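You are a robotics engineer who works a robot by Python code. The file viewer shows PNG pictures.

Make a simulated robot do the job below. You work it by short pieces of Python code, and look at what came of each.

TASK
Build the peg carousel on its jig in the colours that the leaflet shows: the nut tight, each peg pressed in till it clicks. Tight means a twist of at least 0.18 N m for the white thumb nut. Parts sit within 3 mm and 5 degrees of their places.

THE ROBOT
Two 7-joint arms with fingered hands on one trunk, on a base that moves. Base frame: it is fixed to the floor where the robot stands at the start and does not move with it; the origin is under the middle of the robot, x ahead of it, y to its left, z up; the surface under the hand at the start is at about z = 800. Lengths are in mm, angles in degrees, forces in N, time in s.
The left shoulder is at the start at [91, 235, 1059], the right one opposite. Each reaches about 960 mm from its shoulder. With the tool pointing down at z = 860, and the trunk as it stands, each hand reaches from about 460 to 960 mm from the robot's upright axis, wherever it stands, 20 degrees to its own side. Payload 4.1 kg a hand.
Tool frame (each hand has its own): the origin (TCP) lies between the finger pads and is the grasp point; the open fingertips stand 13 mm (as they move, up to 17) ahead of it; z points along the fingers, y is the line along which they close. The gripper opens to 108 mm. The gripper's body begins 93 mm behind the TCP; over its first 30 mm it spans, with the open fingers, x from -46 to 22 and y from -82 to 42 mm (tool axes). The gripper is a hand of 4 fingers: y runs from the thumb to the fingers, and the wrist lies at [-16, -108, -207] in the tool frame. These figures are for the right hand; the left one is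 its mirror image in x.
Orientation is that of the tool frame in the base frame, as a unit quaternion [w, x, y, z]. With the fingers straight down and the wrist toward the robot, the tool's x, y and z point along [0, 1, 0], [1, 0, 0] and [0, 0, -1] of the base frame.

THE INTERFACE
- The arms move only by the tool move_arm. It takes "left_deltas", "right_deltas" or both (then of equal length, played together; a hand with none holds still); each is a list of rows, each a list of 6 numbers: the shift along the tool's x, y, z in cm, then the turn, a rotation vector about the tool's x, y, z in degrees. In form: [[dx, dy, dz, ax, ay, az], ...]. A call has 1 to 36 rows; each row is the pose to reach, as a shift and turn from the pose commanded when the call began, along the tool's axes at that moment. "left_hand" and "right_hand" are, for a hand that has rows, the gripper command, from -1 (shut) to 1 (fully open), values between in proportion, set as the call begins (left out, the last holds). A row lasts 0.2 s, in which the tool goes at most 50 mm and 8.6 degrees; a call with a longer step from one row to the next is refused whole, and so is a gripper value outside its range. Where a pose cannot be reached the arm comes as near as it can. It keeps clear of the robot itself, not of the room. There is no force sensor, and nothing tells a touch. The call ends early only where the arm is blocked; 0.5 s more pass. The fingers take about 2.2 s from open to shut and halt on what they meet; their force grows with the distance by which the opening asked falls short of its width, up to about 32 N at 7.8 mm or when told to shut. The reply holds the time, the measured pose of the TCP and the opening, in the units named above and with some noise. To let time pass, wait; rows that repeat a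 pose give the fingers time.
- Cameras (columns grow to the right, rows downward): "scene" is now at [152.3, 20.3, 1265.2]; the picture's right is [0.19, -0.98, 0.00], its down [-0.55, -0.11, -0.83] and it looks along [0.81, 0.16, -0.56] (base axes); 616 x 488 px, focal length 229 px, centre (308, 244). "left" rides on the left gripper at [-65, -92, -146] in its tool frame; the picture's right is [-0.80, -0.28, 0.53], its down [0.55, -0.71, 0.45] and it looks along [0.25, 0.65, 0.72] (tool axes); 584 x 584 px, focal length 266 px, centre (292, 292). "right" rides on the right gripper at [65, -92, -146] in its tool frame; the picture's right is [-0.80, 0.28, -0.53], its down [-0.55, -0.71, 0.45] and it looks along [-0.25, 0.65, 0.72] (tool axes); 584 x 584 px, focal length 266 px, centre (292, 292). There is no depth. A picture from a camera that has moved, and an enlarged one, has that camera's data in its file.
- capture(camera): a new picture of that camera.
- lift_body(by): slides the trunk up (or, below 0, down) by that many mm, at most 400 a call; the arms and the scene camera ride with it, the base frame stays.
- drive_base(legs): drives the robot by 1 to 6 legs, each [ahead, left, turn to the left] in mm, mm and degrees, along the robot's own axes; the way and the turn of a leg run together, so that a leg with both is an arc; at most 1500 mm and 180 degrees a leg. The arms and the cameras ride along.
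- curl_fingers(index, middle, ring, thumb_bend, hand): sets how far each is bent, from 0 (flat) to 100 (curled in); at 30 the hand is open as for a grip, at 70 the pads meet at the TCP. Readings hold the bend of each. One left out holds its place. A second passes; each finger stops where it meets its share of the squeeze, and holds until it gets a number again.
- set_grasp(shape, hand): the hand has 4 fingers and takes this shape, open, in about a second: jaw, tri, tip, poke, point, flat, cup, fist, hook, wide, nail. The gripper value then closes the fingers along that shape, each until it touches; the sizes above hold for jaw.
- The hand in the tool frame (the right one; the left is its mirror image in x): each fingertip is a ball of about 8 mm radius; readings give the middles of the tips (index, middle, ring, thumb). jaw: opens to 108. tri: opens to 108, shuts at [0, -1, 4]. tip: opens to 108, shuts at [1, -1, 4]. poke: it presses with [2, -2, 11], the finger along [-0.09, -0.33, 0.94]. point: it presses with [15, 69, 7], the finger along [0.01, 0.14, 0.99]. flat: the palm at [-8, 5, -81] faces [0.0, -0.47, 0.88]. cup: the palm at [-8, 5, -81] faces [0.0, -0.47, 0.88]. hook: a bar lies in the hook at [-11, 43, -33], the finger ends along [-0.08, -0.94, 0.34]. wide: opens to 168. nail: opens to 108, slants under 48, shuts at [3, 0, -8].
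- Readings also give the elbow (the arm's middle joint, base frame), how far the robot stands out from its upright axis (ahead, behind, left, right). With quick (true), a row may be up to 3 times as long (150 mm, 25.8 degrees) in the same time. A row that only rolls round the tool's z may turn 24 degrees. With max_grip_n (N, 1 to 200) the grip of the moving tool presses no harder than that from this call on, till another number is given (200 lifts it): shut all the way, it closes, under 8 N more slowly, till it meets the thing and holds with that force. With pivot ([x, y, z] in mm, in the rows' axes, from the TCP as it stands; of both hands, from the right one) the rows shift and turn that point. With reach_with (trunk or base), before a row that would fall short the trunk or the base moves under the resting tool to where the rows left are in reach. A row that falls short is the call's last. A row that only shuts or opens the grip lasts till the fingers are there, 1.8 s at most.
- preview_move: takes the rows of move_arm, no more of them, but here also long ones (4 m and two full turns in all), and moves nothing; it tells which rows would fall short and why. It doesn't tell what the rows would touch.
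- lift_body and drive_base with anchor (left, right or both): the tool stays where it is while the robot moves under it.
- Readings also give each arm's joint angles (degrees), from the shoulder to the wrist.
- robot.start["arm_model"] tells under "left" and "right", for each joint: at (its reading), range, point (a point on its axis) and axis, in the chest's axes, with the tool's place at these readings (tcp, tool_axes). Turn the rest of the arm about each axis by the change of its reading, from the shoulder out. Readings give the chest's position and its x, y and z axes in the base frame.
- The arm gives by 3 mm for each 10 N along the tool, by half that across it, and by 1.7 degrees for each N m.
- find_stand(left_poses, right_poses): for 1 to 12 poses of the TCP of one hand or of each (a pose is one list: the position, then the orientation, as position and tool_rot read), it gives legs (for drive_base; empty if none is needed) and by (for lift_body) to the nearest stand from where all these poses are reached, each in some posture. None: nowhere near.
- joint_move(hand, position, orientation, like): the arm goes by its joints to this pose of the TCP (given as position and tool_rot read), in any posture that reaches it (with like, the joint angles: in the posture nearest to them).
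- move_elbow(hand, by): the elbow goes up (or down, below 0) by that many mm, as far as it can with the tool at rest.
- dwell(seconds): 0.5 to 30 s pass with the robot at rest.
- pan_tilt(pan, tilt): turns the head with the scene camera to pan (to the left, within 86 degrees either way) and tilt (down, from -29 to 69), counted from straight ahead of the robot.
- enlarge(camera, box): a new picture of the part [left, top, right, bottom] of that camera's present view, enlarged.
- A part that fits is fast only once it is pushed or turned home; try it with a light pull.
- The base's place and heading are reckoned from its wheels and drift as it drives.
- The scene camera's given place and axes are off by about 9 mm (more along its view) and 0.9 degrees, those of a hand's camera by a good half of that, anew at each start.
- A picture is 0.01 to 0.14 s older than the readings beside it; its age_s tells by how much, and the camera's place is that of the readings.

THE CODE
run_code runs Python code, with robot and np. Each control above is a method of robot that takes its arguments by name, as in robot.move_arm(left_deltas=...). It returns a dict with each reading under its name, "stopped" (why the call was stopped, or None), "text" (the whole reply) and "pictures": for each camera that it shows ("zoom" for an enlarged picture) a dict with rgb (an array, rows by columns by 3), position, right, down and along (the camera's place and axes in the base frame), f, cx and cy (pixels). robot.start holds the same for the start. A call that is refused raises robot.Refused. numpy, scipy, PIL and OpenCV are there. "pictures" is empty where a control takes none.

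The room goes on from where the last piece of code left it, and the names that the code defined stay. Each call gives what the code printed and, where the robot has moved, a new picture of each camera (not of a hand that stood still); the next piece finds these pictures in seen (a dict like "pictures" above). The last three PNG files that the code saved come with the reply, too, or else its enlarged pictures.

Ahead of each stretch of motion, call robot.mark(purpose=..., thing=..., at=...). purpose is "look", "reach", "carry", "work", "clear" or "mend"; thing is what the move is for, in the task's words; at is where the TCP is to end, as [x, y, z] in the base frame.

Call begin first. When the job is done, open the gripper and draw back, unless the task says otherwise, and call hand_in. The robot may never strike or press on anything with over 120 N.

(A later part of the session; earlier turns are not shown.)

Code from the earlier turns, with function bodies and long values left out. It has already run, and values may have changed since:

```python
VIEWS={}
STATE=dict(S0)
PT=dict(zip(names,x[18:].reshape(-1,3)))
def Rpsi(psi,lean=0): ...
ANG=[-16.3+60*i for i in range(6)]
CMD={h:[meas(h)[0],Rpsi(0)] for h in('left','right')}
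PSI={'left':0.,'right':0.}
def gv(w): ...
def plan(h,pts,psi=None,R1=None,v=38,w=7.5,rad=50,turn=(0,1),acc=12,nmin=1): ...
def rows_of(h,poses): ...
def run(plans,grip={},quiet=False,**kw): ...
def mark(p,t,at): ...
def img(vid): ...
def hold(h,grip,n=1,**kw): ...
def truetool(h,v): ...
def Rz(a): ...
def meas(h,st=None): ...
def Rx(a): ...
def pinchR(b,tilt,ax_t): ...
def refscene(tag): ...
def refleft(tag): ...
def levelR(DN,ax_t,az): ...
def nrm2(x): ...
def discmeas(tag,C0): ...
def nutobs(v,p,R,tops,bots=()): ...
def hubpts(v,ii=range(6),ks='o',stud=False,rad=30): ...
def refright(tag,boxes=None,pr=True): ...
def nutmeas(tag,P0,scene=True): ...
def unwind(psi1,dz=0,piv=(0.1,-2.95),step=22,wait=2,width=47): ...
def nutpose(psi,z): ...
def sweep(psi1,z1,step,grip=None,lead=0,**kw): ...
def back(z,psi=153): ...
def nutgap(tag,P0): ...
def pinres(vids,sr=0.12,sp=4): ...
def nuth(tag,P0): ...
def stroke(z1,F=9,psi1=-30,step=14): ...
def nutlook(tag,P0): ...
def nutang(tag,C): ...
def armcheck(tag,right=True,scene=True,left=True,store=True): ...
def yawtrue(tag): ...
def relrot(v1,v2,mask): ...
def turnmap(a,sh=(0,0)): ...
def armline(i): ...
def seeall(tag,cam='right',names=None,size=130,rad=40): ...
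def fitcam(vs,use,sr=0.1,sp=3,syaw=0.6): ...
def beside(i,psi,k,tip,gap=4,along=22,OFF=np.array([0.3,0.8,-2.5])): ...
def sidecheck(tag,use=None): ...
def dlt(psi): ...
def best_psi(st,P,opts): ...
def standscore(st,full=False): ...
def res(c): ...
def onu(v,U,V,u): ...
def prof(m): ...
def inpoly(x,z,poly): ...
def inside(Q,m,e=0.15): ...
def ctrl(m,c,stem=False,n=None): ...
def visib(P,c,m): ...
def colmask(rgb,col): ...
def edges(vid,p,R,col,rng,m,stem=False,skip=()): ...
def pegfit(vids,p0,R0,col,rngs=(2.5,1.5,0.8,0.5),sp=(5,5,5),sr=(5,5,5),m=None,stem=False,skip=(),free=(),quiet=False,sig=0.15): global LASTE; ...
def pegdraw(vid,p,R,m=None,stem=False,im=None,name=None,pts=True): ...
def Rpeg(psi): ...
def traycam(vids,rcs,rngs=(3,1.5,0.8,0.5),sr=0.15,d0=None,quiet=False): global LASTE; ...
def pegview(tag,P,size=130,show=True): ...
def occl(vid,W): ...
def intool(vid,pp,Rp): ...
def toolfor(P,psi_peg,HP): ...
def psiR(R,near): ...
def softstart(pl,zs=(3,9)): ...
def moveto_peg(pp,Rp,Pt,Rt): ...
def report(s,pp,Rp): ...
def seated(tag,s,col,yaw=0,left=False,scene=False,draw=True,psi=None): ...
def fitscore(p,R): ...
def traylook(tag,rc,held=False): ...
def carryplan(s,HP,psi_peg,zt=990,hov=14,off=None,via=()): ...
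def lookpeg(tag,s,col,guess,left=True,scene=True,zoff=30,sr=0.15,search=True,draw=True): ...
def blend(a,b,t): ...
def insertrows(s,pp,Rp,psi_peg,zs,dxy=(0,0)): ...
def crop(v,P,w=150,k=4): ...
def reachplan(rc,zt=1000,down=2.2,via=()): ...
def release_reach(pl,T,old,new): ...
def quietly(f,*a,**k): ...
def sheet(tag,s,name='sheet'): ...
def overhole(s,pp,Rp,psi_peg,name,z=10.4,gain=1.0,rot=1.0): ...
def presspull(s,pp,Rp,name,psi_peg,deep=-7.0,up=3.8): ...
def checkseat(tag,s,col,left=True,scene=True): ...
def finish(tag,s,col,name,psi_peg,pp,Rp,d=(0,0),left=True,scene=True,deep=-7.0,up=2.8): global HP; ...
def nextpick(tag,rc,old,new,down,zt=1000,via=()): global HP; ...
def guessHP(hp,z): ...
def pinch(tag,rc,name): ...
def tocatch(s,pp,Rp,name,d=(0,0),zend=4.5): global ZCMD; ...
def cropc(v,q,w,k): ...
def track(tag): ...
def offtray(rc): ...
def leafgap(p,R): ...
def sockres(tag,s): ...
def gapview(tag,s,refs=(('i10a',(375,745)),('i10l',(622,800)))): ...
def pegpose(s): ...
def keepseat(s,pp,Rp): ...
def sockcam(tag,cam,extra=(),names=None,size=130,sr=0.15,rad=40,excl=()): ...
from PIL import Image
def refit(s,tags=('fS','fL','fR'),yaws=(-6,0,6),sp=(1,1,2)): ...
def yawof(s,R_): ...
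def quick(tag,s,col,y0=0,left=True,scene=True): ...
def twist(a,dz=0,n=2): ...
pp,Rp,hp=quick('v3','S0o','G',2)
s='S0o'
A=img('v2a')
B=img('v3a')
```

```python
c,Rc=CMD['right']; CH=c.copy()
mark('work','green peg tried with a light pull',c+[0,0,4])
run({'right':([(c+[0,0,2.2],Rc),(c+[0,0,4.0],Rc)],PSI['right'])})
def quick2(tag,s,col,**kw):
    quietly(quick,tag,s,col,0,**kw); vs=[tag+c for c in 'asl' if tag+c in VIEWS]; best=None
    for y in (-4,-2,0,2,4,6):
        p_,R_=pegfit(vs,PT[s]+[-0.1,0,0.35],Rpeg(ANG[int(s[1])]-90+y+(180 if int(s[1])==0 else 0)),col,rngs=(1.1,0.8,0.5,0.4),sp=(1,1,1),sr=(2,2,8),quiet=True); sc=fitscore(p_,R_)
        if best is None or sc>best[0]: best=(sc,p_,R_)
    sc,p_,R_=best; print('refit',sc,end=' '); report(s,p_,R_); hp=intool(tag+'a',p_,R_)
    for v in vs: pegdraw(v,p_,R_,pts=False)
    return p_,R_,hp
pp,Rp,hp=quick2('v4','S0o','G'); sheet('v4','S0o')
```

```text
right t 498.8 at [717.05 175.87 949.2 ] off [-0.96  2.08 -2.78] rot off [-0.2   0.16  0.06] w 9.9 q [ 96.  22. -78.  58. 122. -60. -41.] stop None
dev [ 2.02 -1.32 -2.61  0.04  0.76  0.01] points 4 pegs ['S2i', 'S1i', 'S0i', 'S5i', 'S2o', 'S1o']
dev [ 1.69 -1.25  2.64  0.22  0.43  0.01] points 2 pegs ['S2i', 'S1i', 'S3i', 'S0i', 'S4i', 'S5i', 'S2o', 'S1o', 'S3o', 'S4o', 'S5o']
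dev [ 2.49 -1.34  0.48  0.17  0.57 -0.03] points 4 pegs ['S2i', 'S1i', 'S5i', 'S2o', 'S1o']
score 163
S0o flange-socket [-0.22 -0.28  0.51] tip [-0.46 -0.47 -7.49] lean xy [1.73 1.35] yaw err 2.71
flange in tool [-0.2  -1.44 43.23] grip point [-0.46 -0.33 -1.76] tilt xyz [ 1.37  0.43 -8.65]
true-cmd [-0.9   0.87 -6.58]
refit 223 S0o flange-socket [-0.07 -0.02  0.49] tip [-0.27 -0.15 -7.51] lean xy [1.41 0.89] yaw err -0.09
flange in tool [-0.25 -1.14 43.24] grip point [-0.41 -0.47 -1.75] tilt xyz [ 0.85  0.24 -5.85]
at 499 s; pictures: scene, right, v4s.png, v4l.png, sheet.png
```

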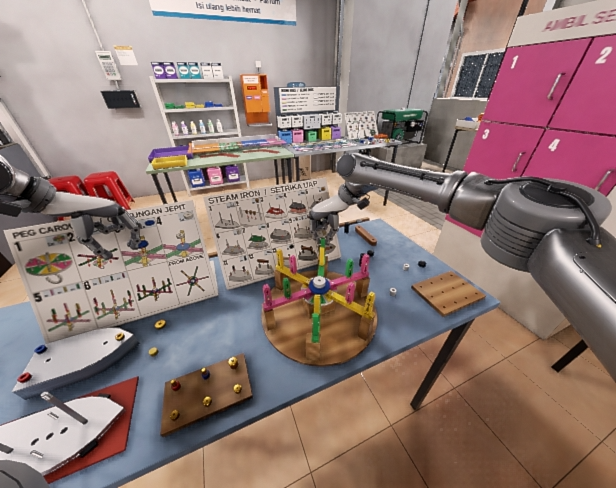

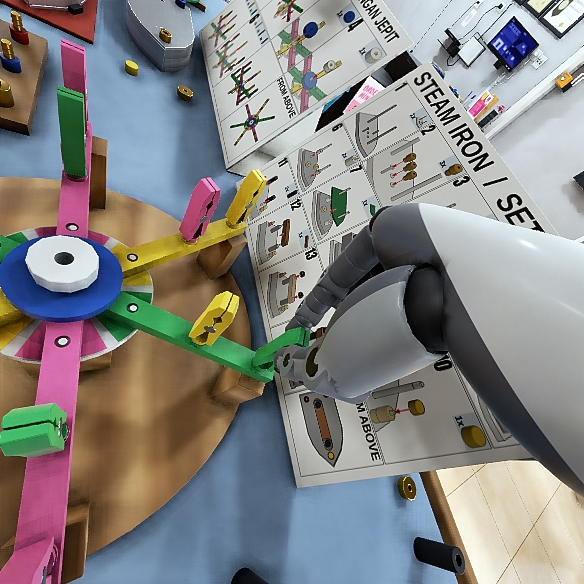

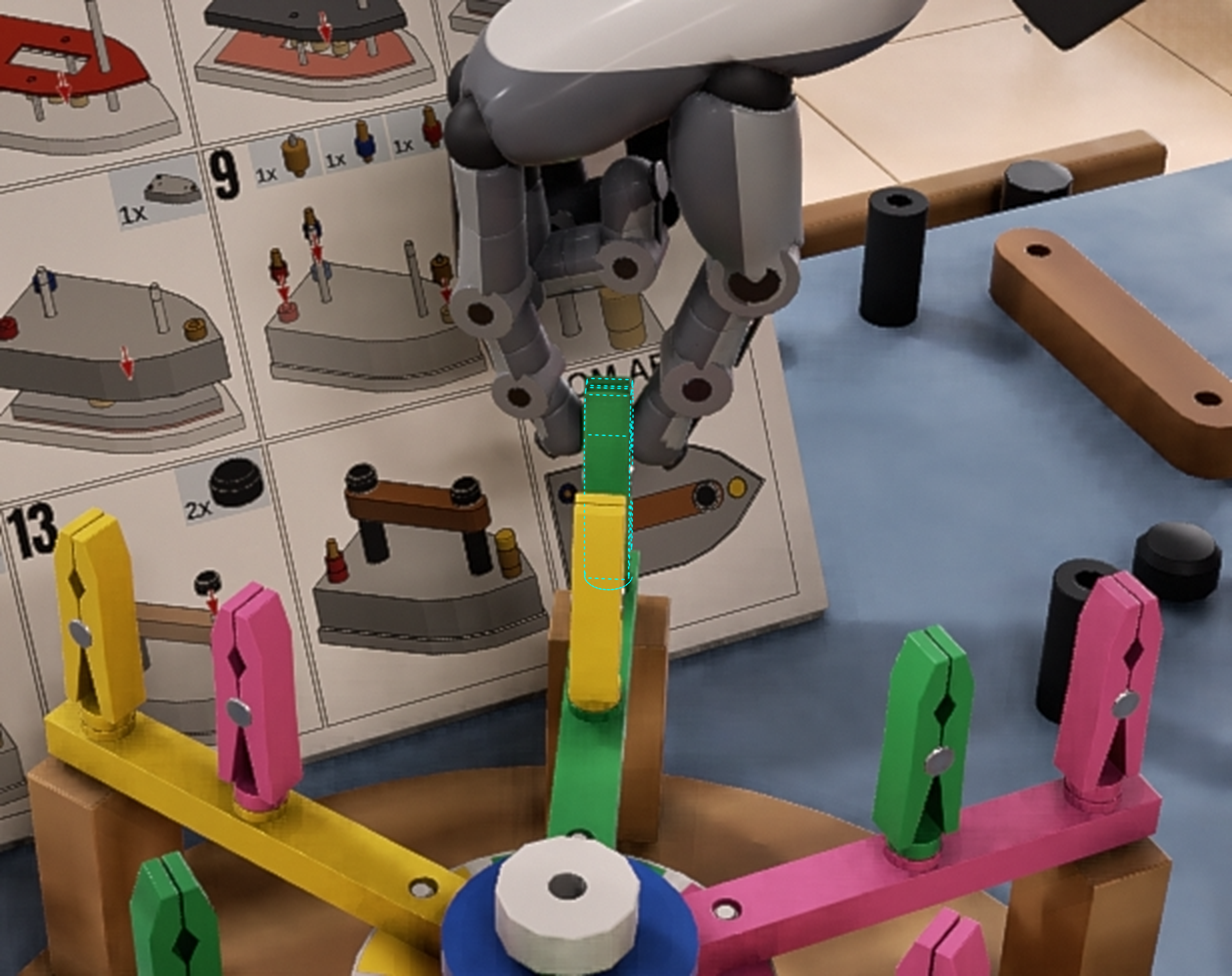

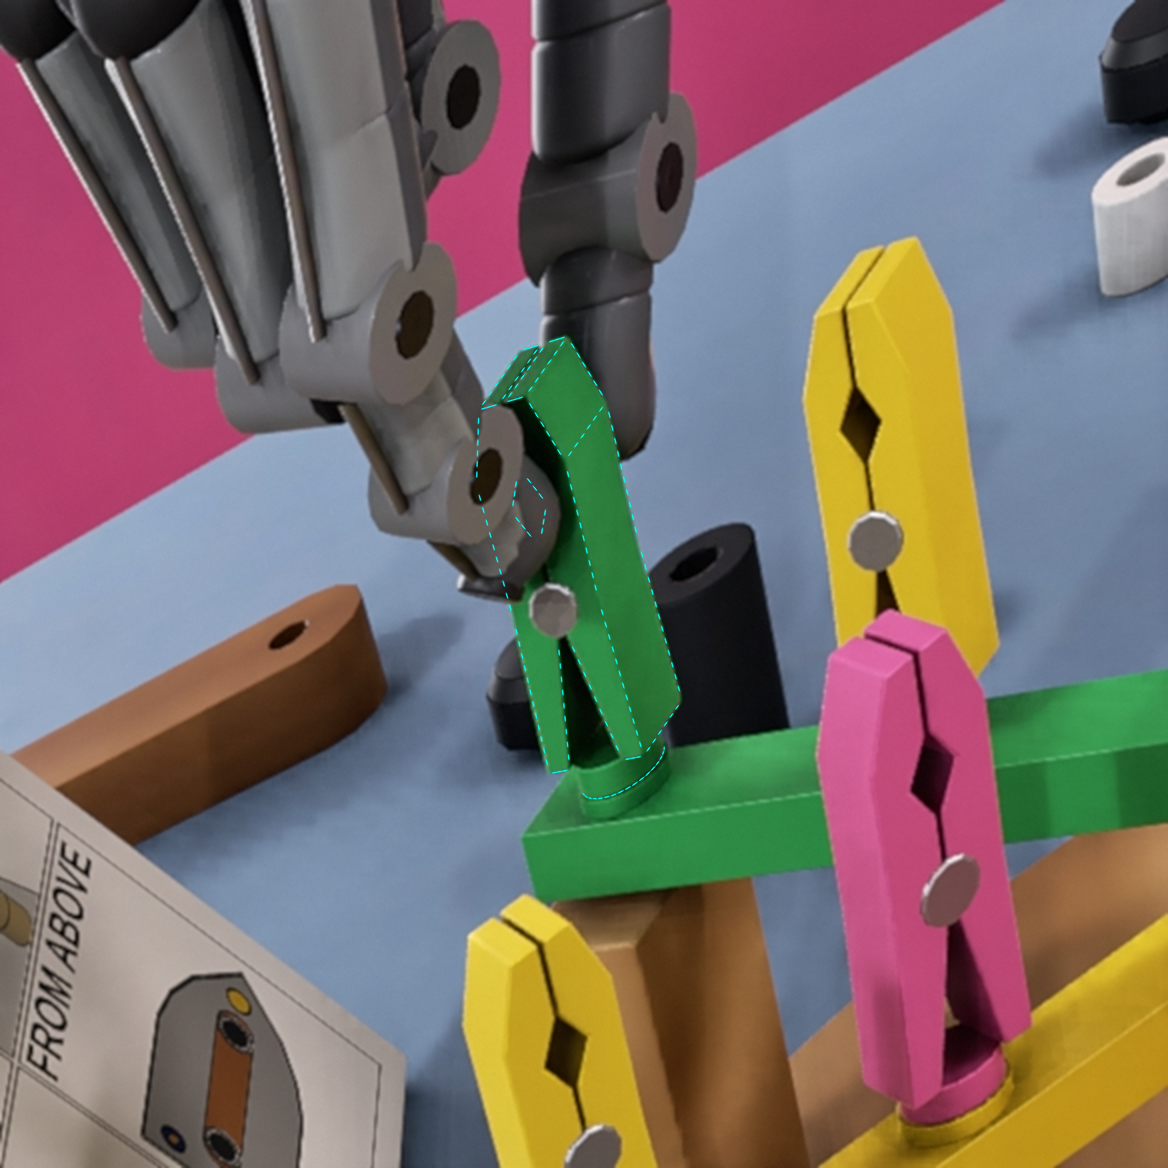

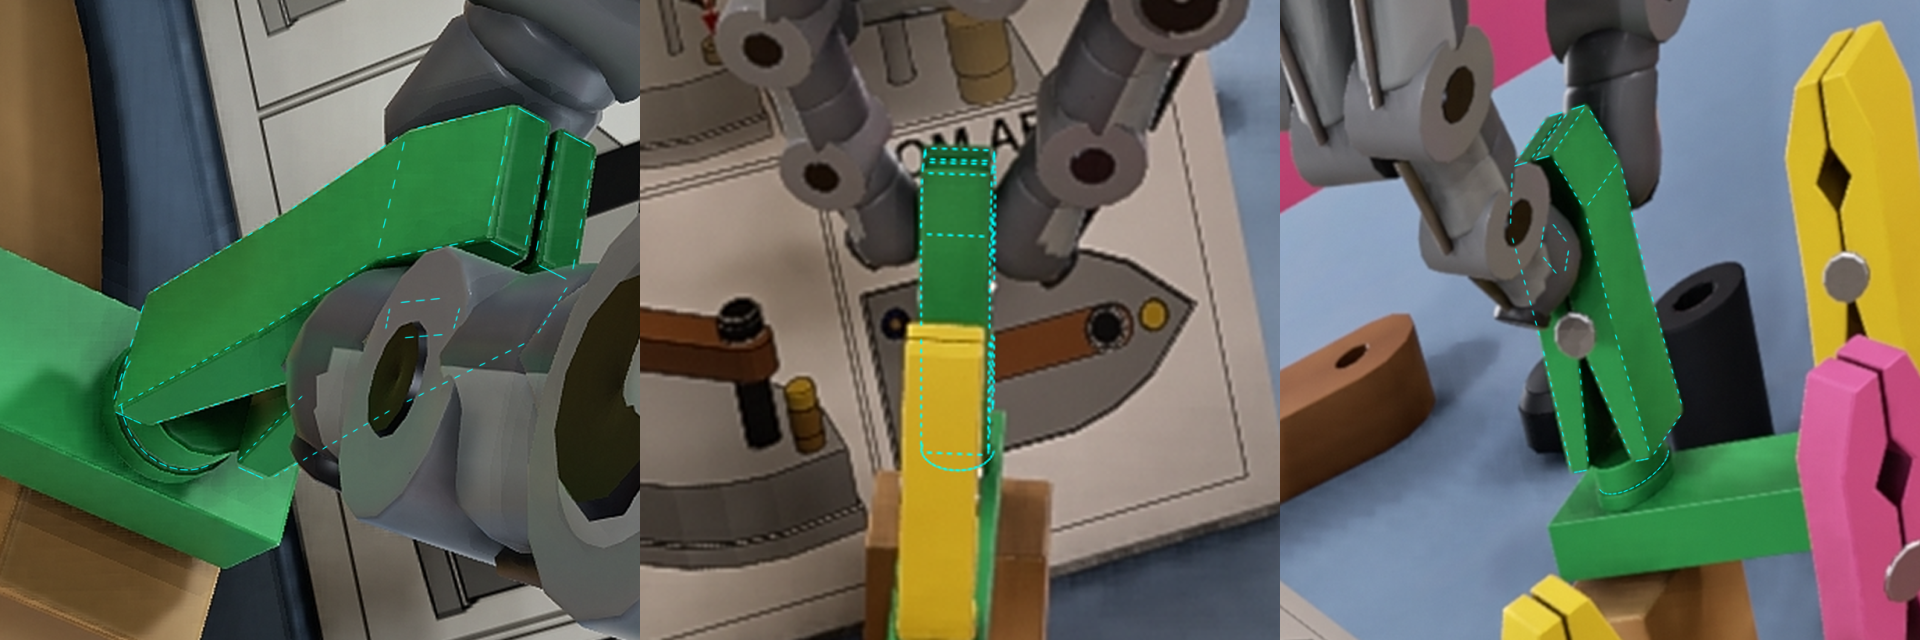

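```python
c,Rc=CMD['right']
mark('clear','green peg',CH)
run({'right':([(CH+[0,0,1.5],Rc),(CH,Rc)],PSI['right'])})
hold('right',gv(22),1); print(STATE['right_fingertips'])
pp,Rp,hp=quick2('v5','S0o','G'); sheet('v5','S0o')
```

```text
right t 499.7 at [716.95 174.27 947.  ] off [-1.06  0.48 -0.98] rot off [-0.2   0.16  0.06] w 9.9 q [ 96.  22. -80.  58. 123. -59. -42.] stop None
right t 501.2 at [716.85 174.17 947.2 ] off [-1.16  0.38 -0.78] rot off [-0.2   0.16  0.06] w 23.8 q [ 96.  22. -80.  58. 123. -59. -42.] stop None
[[-0.2, 19.8, 3.6], [-9.6, -4.0, -52.6], [-27.3, -7.2, -61.4], [-1.1, -20.1, 3.2]] [61.0, 94.0, 96.0, 60.0]
[[-0.2, 19.8, 3.6], [-9.6, -4.0, -52.6], [-27.3, -7.2, -61.4], [-1.1, -20.1, 3.2]]
dev [-0.17  0.85 -0.76 -0.11  0.05  0.19] points 4 pegs ['S2i', 'S1i', 'S0i', 'S5i', 'S2o', 'S1o']
dev [-4.08 -1.88 -0.78  0.09 -0.2   0.24] points 3 pegs ['S2i', 'S1i', 'S3i', 'S0i', 'S4i', 'S5i', 'S2o', 'S1o', 'S3o', 'S4o', 'S5o']
dev [-2.78 -0.43 -0.11 -0.   -0.12  0.18] points 4 pegs ['S2i', 'S1i', 'S5i', 'S2o', 'S1o']
score 158
S0o flange-socket [-0.29 -0.2   0.15] tip [-0.45 -0.39 -7.85] lean xy [1.15 1.38] yaw err 5.89
flange in tool [-0.43 -1.55 44.42] grip point [-0.82 -0.5  -0.57] tilt xyz [  1.28   0.63 -11.66]
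true-cmd [-1.66  1.26 -1.74]
refit 259 S0o flange-socket [-0.16 -0.05  0.51] tip [-0.32 -0.2  -7.48] lean xy [1.15 1.12] yaw err 0.35
flange in tool [-0.49 -1.37 44.05] grip point [-0.95 -0.51 -0.94] tilt xyz [ 1.06  0.65 -6.12]
at 501 s; pictures: scene, right, v5s.png, v5l.png, sheet.png
```

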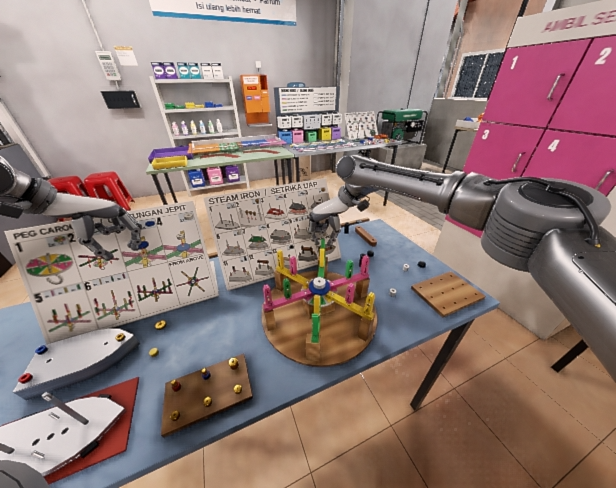

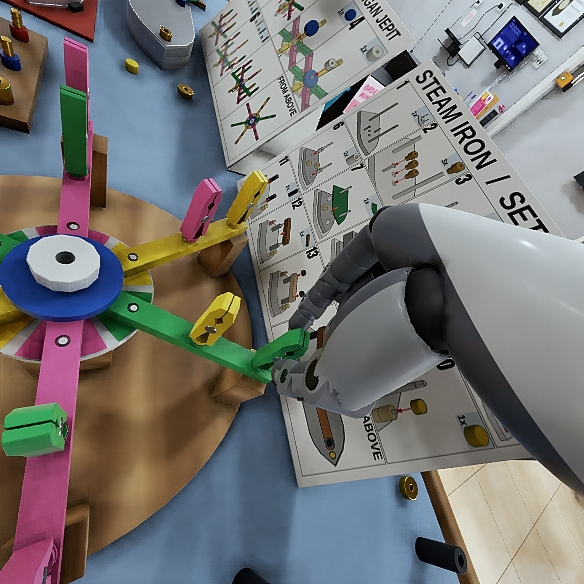

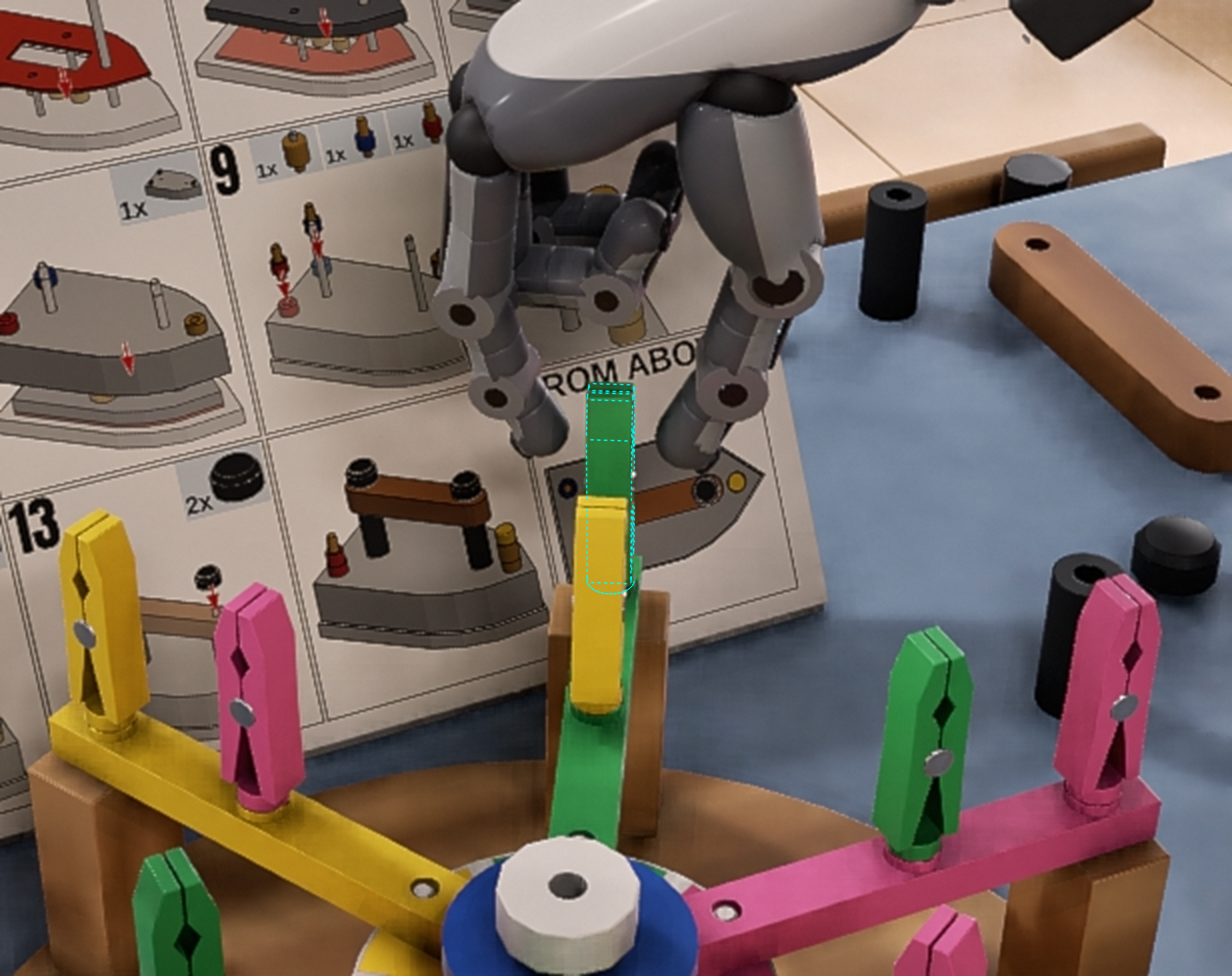

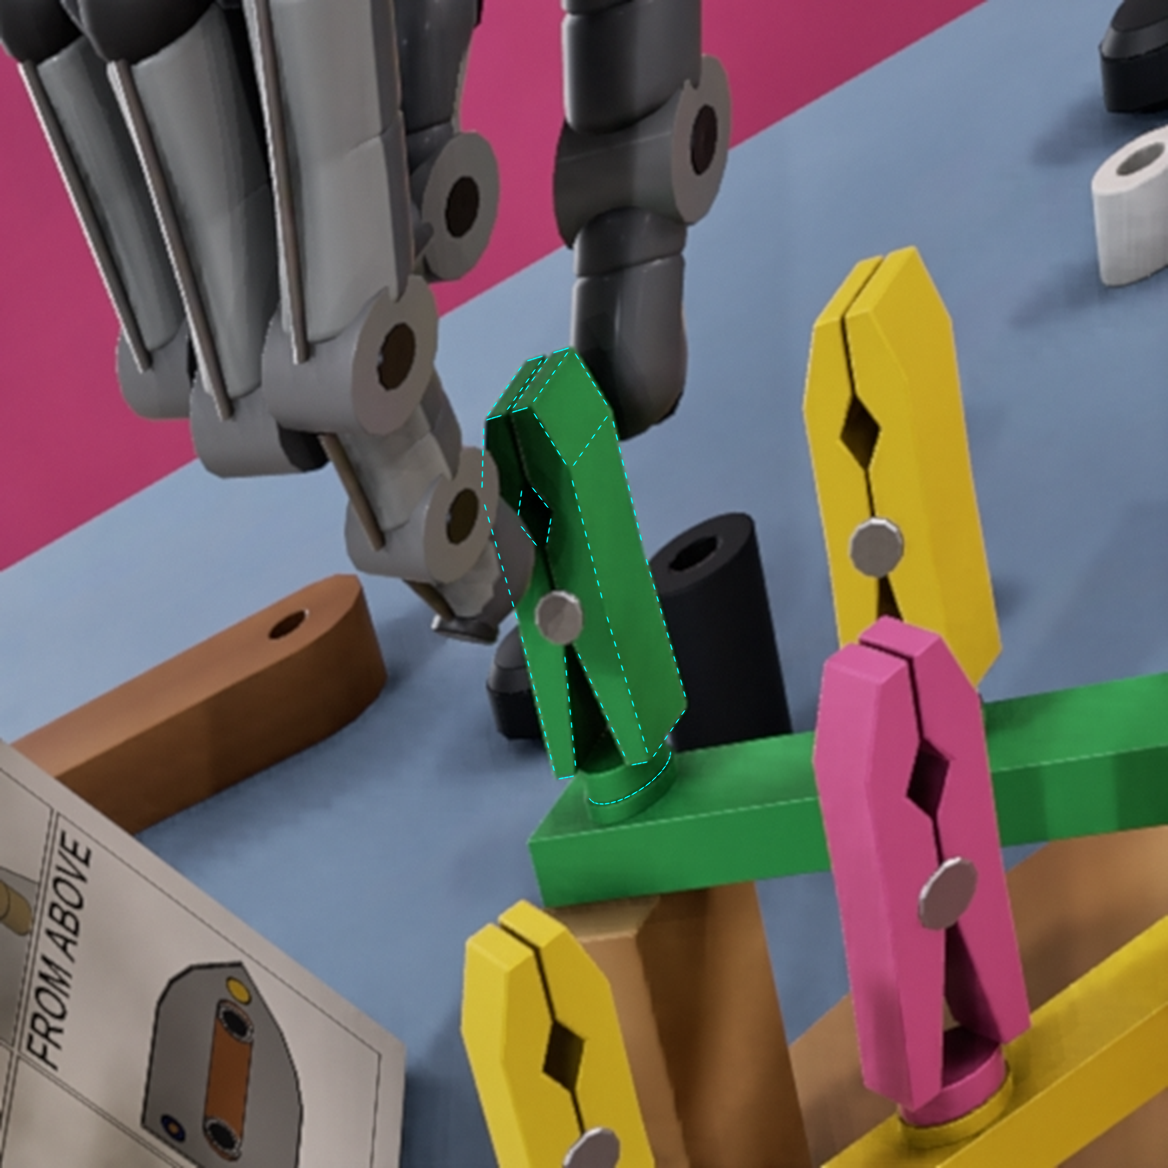

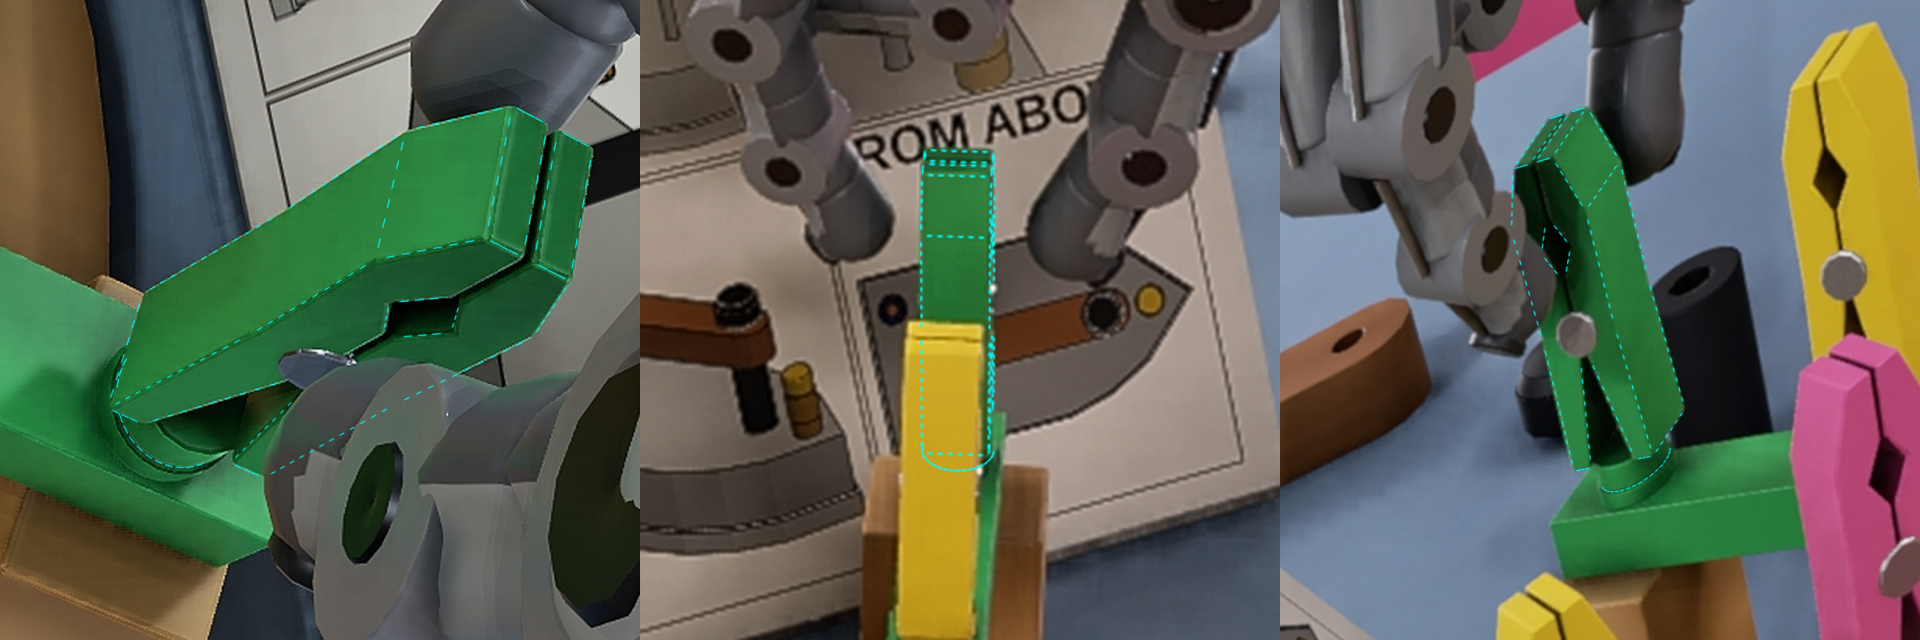

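```python
keepseat('S0o',pp,Rp)
turnmap(-0.2)
for v in ['r4a','r6a']:
    st=VIEWS[v]['st']; p,R=meas('right',st); print(v,p.round(1),psiR(R,0),[ (k,np.round(st[k],0)) for k in st if 'right' in k and ('joint' in k or 'elbow' in k)], (truetool('right',v)[0]-p).round(2))
Image.fromarray(img('r6R')).save('r6R.png')
print([k for k in VIEWS if k.startswith('r6')])
print(STATE['left_position'] if 'left_position' in STATE else STATE.keys())
```

```text
r4a [450.9 249.9 959.4] 67.60772812718045 [('right_joint angles', array([ 118.,   45., -110.,  131.,   81.,  -16.,   29.])), ('right_elbow', array([ 260., -118., 1336.])), ("right joints allow a turn about the tool's z of", array([0., 0.]))] [-2.67  1.24  0.27]
r6a [448.  251.  949.2] 72.7340583652678 [('right_joint angles', array([ 117.,   44., -108.,  129.,   93.,  -15.,   14.])), ('right_elbow', array([ 268., -114., 1332.])), ("right joints allow a turn about the tool's z of", array([0., 0.]))] [-2.1   0.01 -3.58]
['r6R', 'r6R_0', 'r6R_1', 'r6R_2', 'r6R_3', 'r6R~S2i', 'r6R~S1i', 'r6R~S3i', 'r6R~S0i', 'r6R~S4i', 'r6R~S5i', 'r6R~S2o', 'r6R~S1o', 'r6a', 'r6S', 'r6S_0', 'r6S_1', 'r6S~S2i', 'r6S~S1i', 'r6S~S3i', 'r6S~S0i', 'r6S~S4i', 'r6S~S5i', 'r6S~S2o', 'r6S~S1o', 'r6s']
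[628.2, 667.1, 1040.5]
at 501 s; pictures: r6R.png
```

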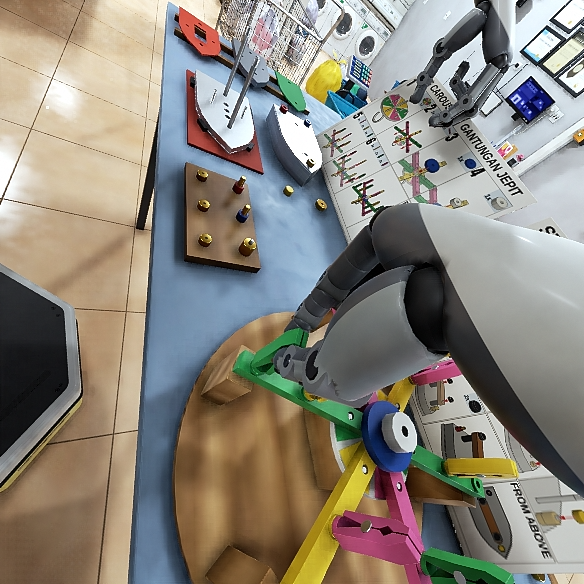

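```python
s='S3o'; psi=ANG[3]-90+4.3; Rt=Rpsi(psi)
T=PT[s]+[-0.2,-0.3,0.3]-Rt@np.array([0.2,-1.2,44.0]); G=T-np.array([-1.2,1.5,-1.8])
c,Rc=CMD['right']; keep=CMD['right']; CMD['right']=[c+[0,0,22],Rc]
a=plan('right',[[c[0],c[1],1012],[G[0],G[1],1012],[G[0],G[1],G[2]+33]],psi,v=40,acc=14,rad=35,turn=(0.15,0.8))
CMD['right']=keep
mid=[q for q in a[0] if not(np.linalg.norm((q[0]-G)[:2])<5 and q[0][2]<G[2]+36) and not(np.linalg.norm((q[0]-c)[:2])<5 and q[0][2]<c[2]+30)]
tail=[(np.r_[G[:2],G[2]+z],Rt) for z in (32,20,10,3,0)]
pl=([(c+[0,0,z],Rc) for z in (3,10,22)]+mid+tail,psi)
for q in pl[0]: print(np.round(q[0],1),round(psiR(q[1],psi),1))
t=robot.preview_move(right_deltas=rows_of('right',pl[0]))['text']; print(t.split('\n')[0])
if 'every row' in t:
    mark('mend','second green peg turned on its stem',T)
    run({'right':pl}); print(STATE['right_fingertips'])
    pp,Rp,hp=quick2('w1','S3o','G',left=False); sheet('w1','S3o')
```

```text
[718.  173.8 951. ] 68.4
[718.  173.8 958. ] 68.4
[718.  173.8 970. ] 68.4
[716.4 174.2 993.9] 68.4
[ 694.5  180.2 1011.2] 68.5
[ 658.8  190.  1012. ] 69.9
[ 623.   199.9 1012. ] 71.8
[ 587.2  209.7 1012. ] 73.9
[ 551.4  219.5 1012. ] 76.0
[ 515.6  229.4 1012. ] 77.7
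[ 479.8  239.2 1011.9] 78.5
[ 452.6  246.6 1003.6] 78.5
[447.7 248.  986.8] 78.5
[447.7 248.  979.8] 78.5
[447.7 248.  967.8] 78.5
[447.7 248.  957.8] 78.5
[447.7 248.  950.8] 78.5
[447.7 248.  947.8] 78.5
every row is in reach
right t 505.3 at [446.11 250.08 946.8 ] off [-1.62  2.1  -0.98] rot off [-0.35 -0.08 -0.2 ] w 23.8 q [111.  44. -99. 127. 103. -26.  -1.] stop None
[[0.8, 19.2, 3.4], [-9.9, -4.8, -51.2], [-26.8, -8.1, -60.0], [-1.1, -20.1, 3.2]]
dev [-1.43 -0.02 -1.43  0.14 -0.05 -0.02] points 5 pegs ['S1i', 'S0i', 'S4i', 'S1o', 'S0o']
dev [-3.46 -0.34 -0.46  0.12 -0.15  0.09] points 0 pegs ['S2i', 'S1i', 'S3i', 'S0i', 'S4i', 'S2o', 'S1o', 'S0o', 'S4o']
score 229
S3o flange-socket [-0.22 -1.05  0.59] tip [-0.21 -1.16 -7.41] lean xy [-0.07  0.81] yaw err 5.23
flange in tool [-1.66 -2.34 43.37] grip point [-1.61 -1.88 -1.63] tilt xyz [ 0.6  -0.07 -1.15]
true-cmd [-2.9   2.41 -2.16]
refit 226 S3o flange-socket [-0.23 -1.05  0.59] tip [-0.22 -1.16 -7.41] lean xy [-0.07  0.81] yaw err 5.21
flange in tool [-1.66 -2.35 43.36] grip point [-1.61 -1.88 -1.63] tilt xyz [ 0.59 -0.06 -1.14]
at 505 s; pictures: scene, right, w1a.png, w1s.png, sheet.png
```

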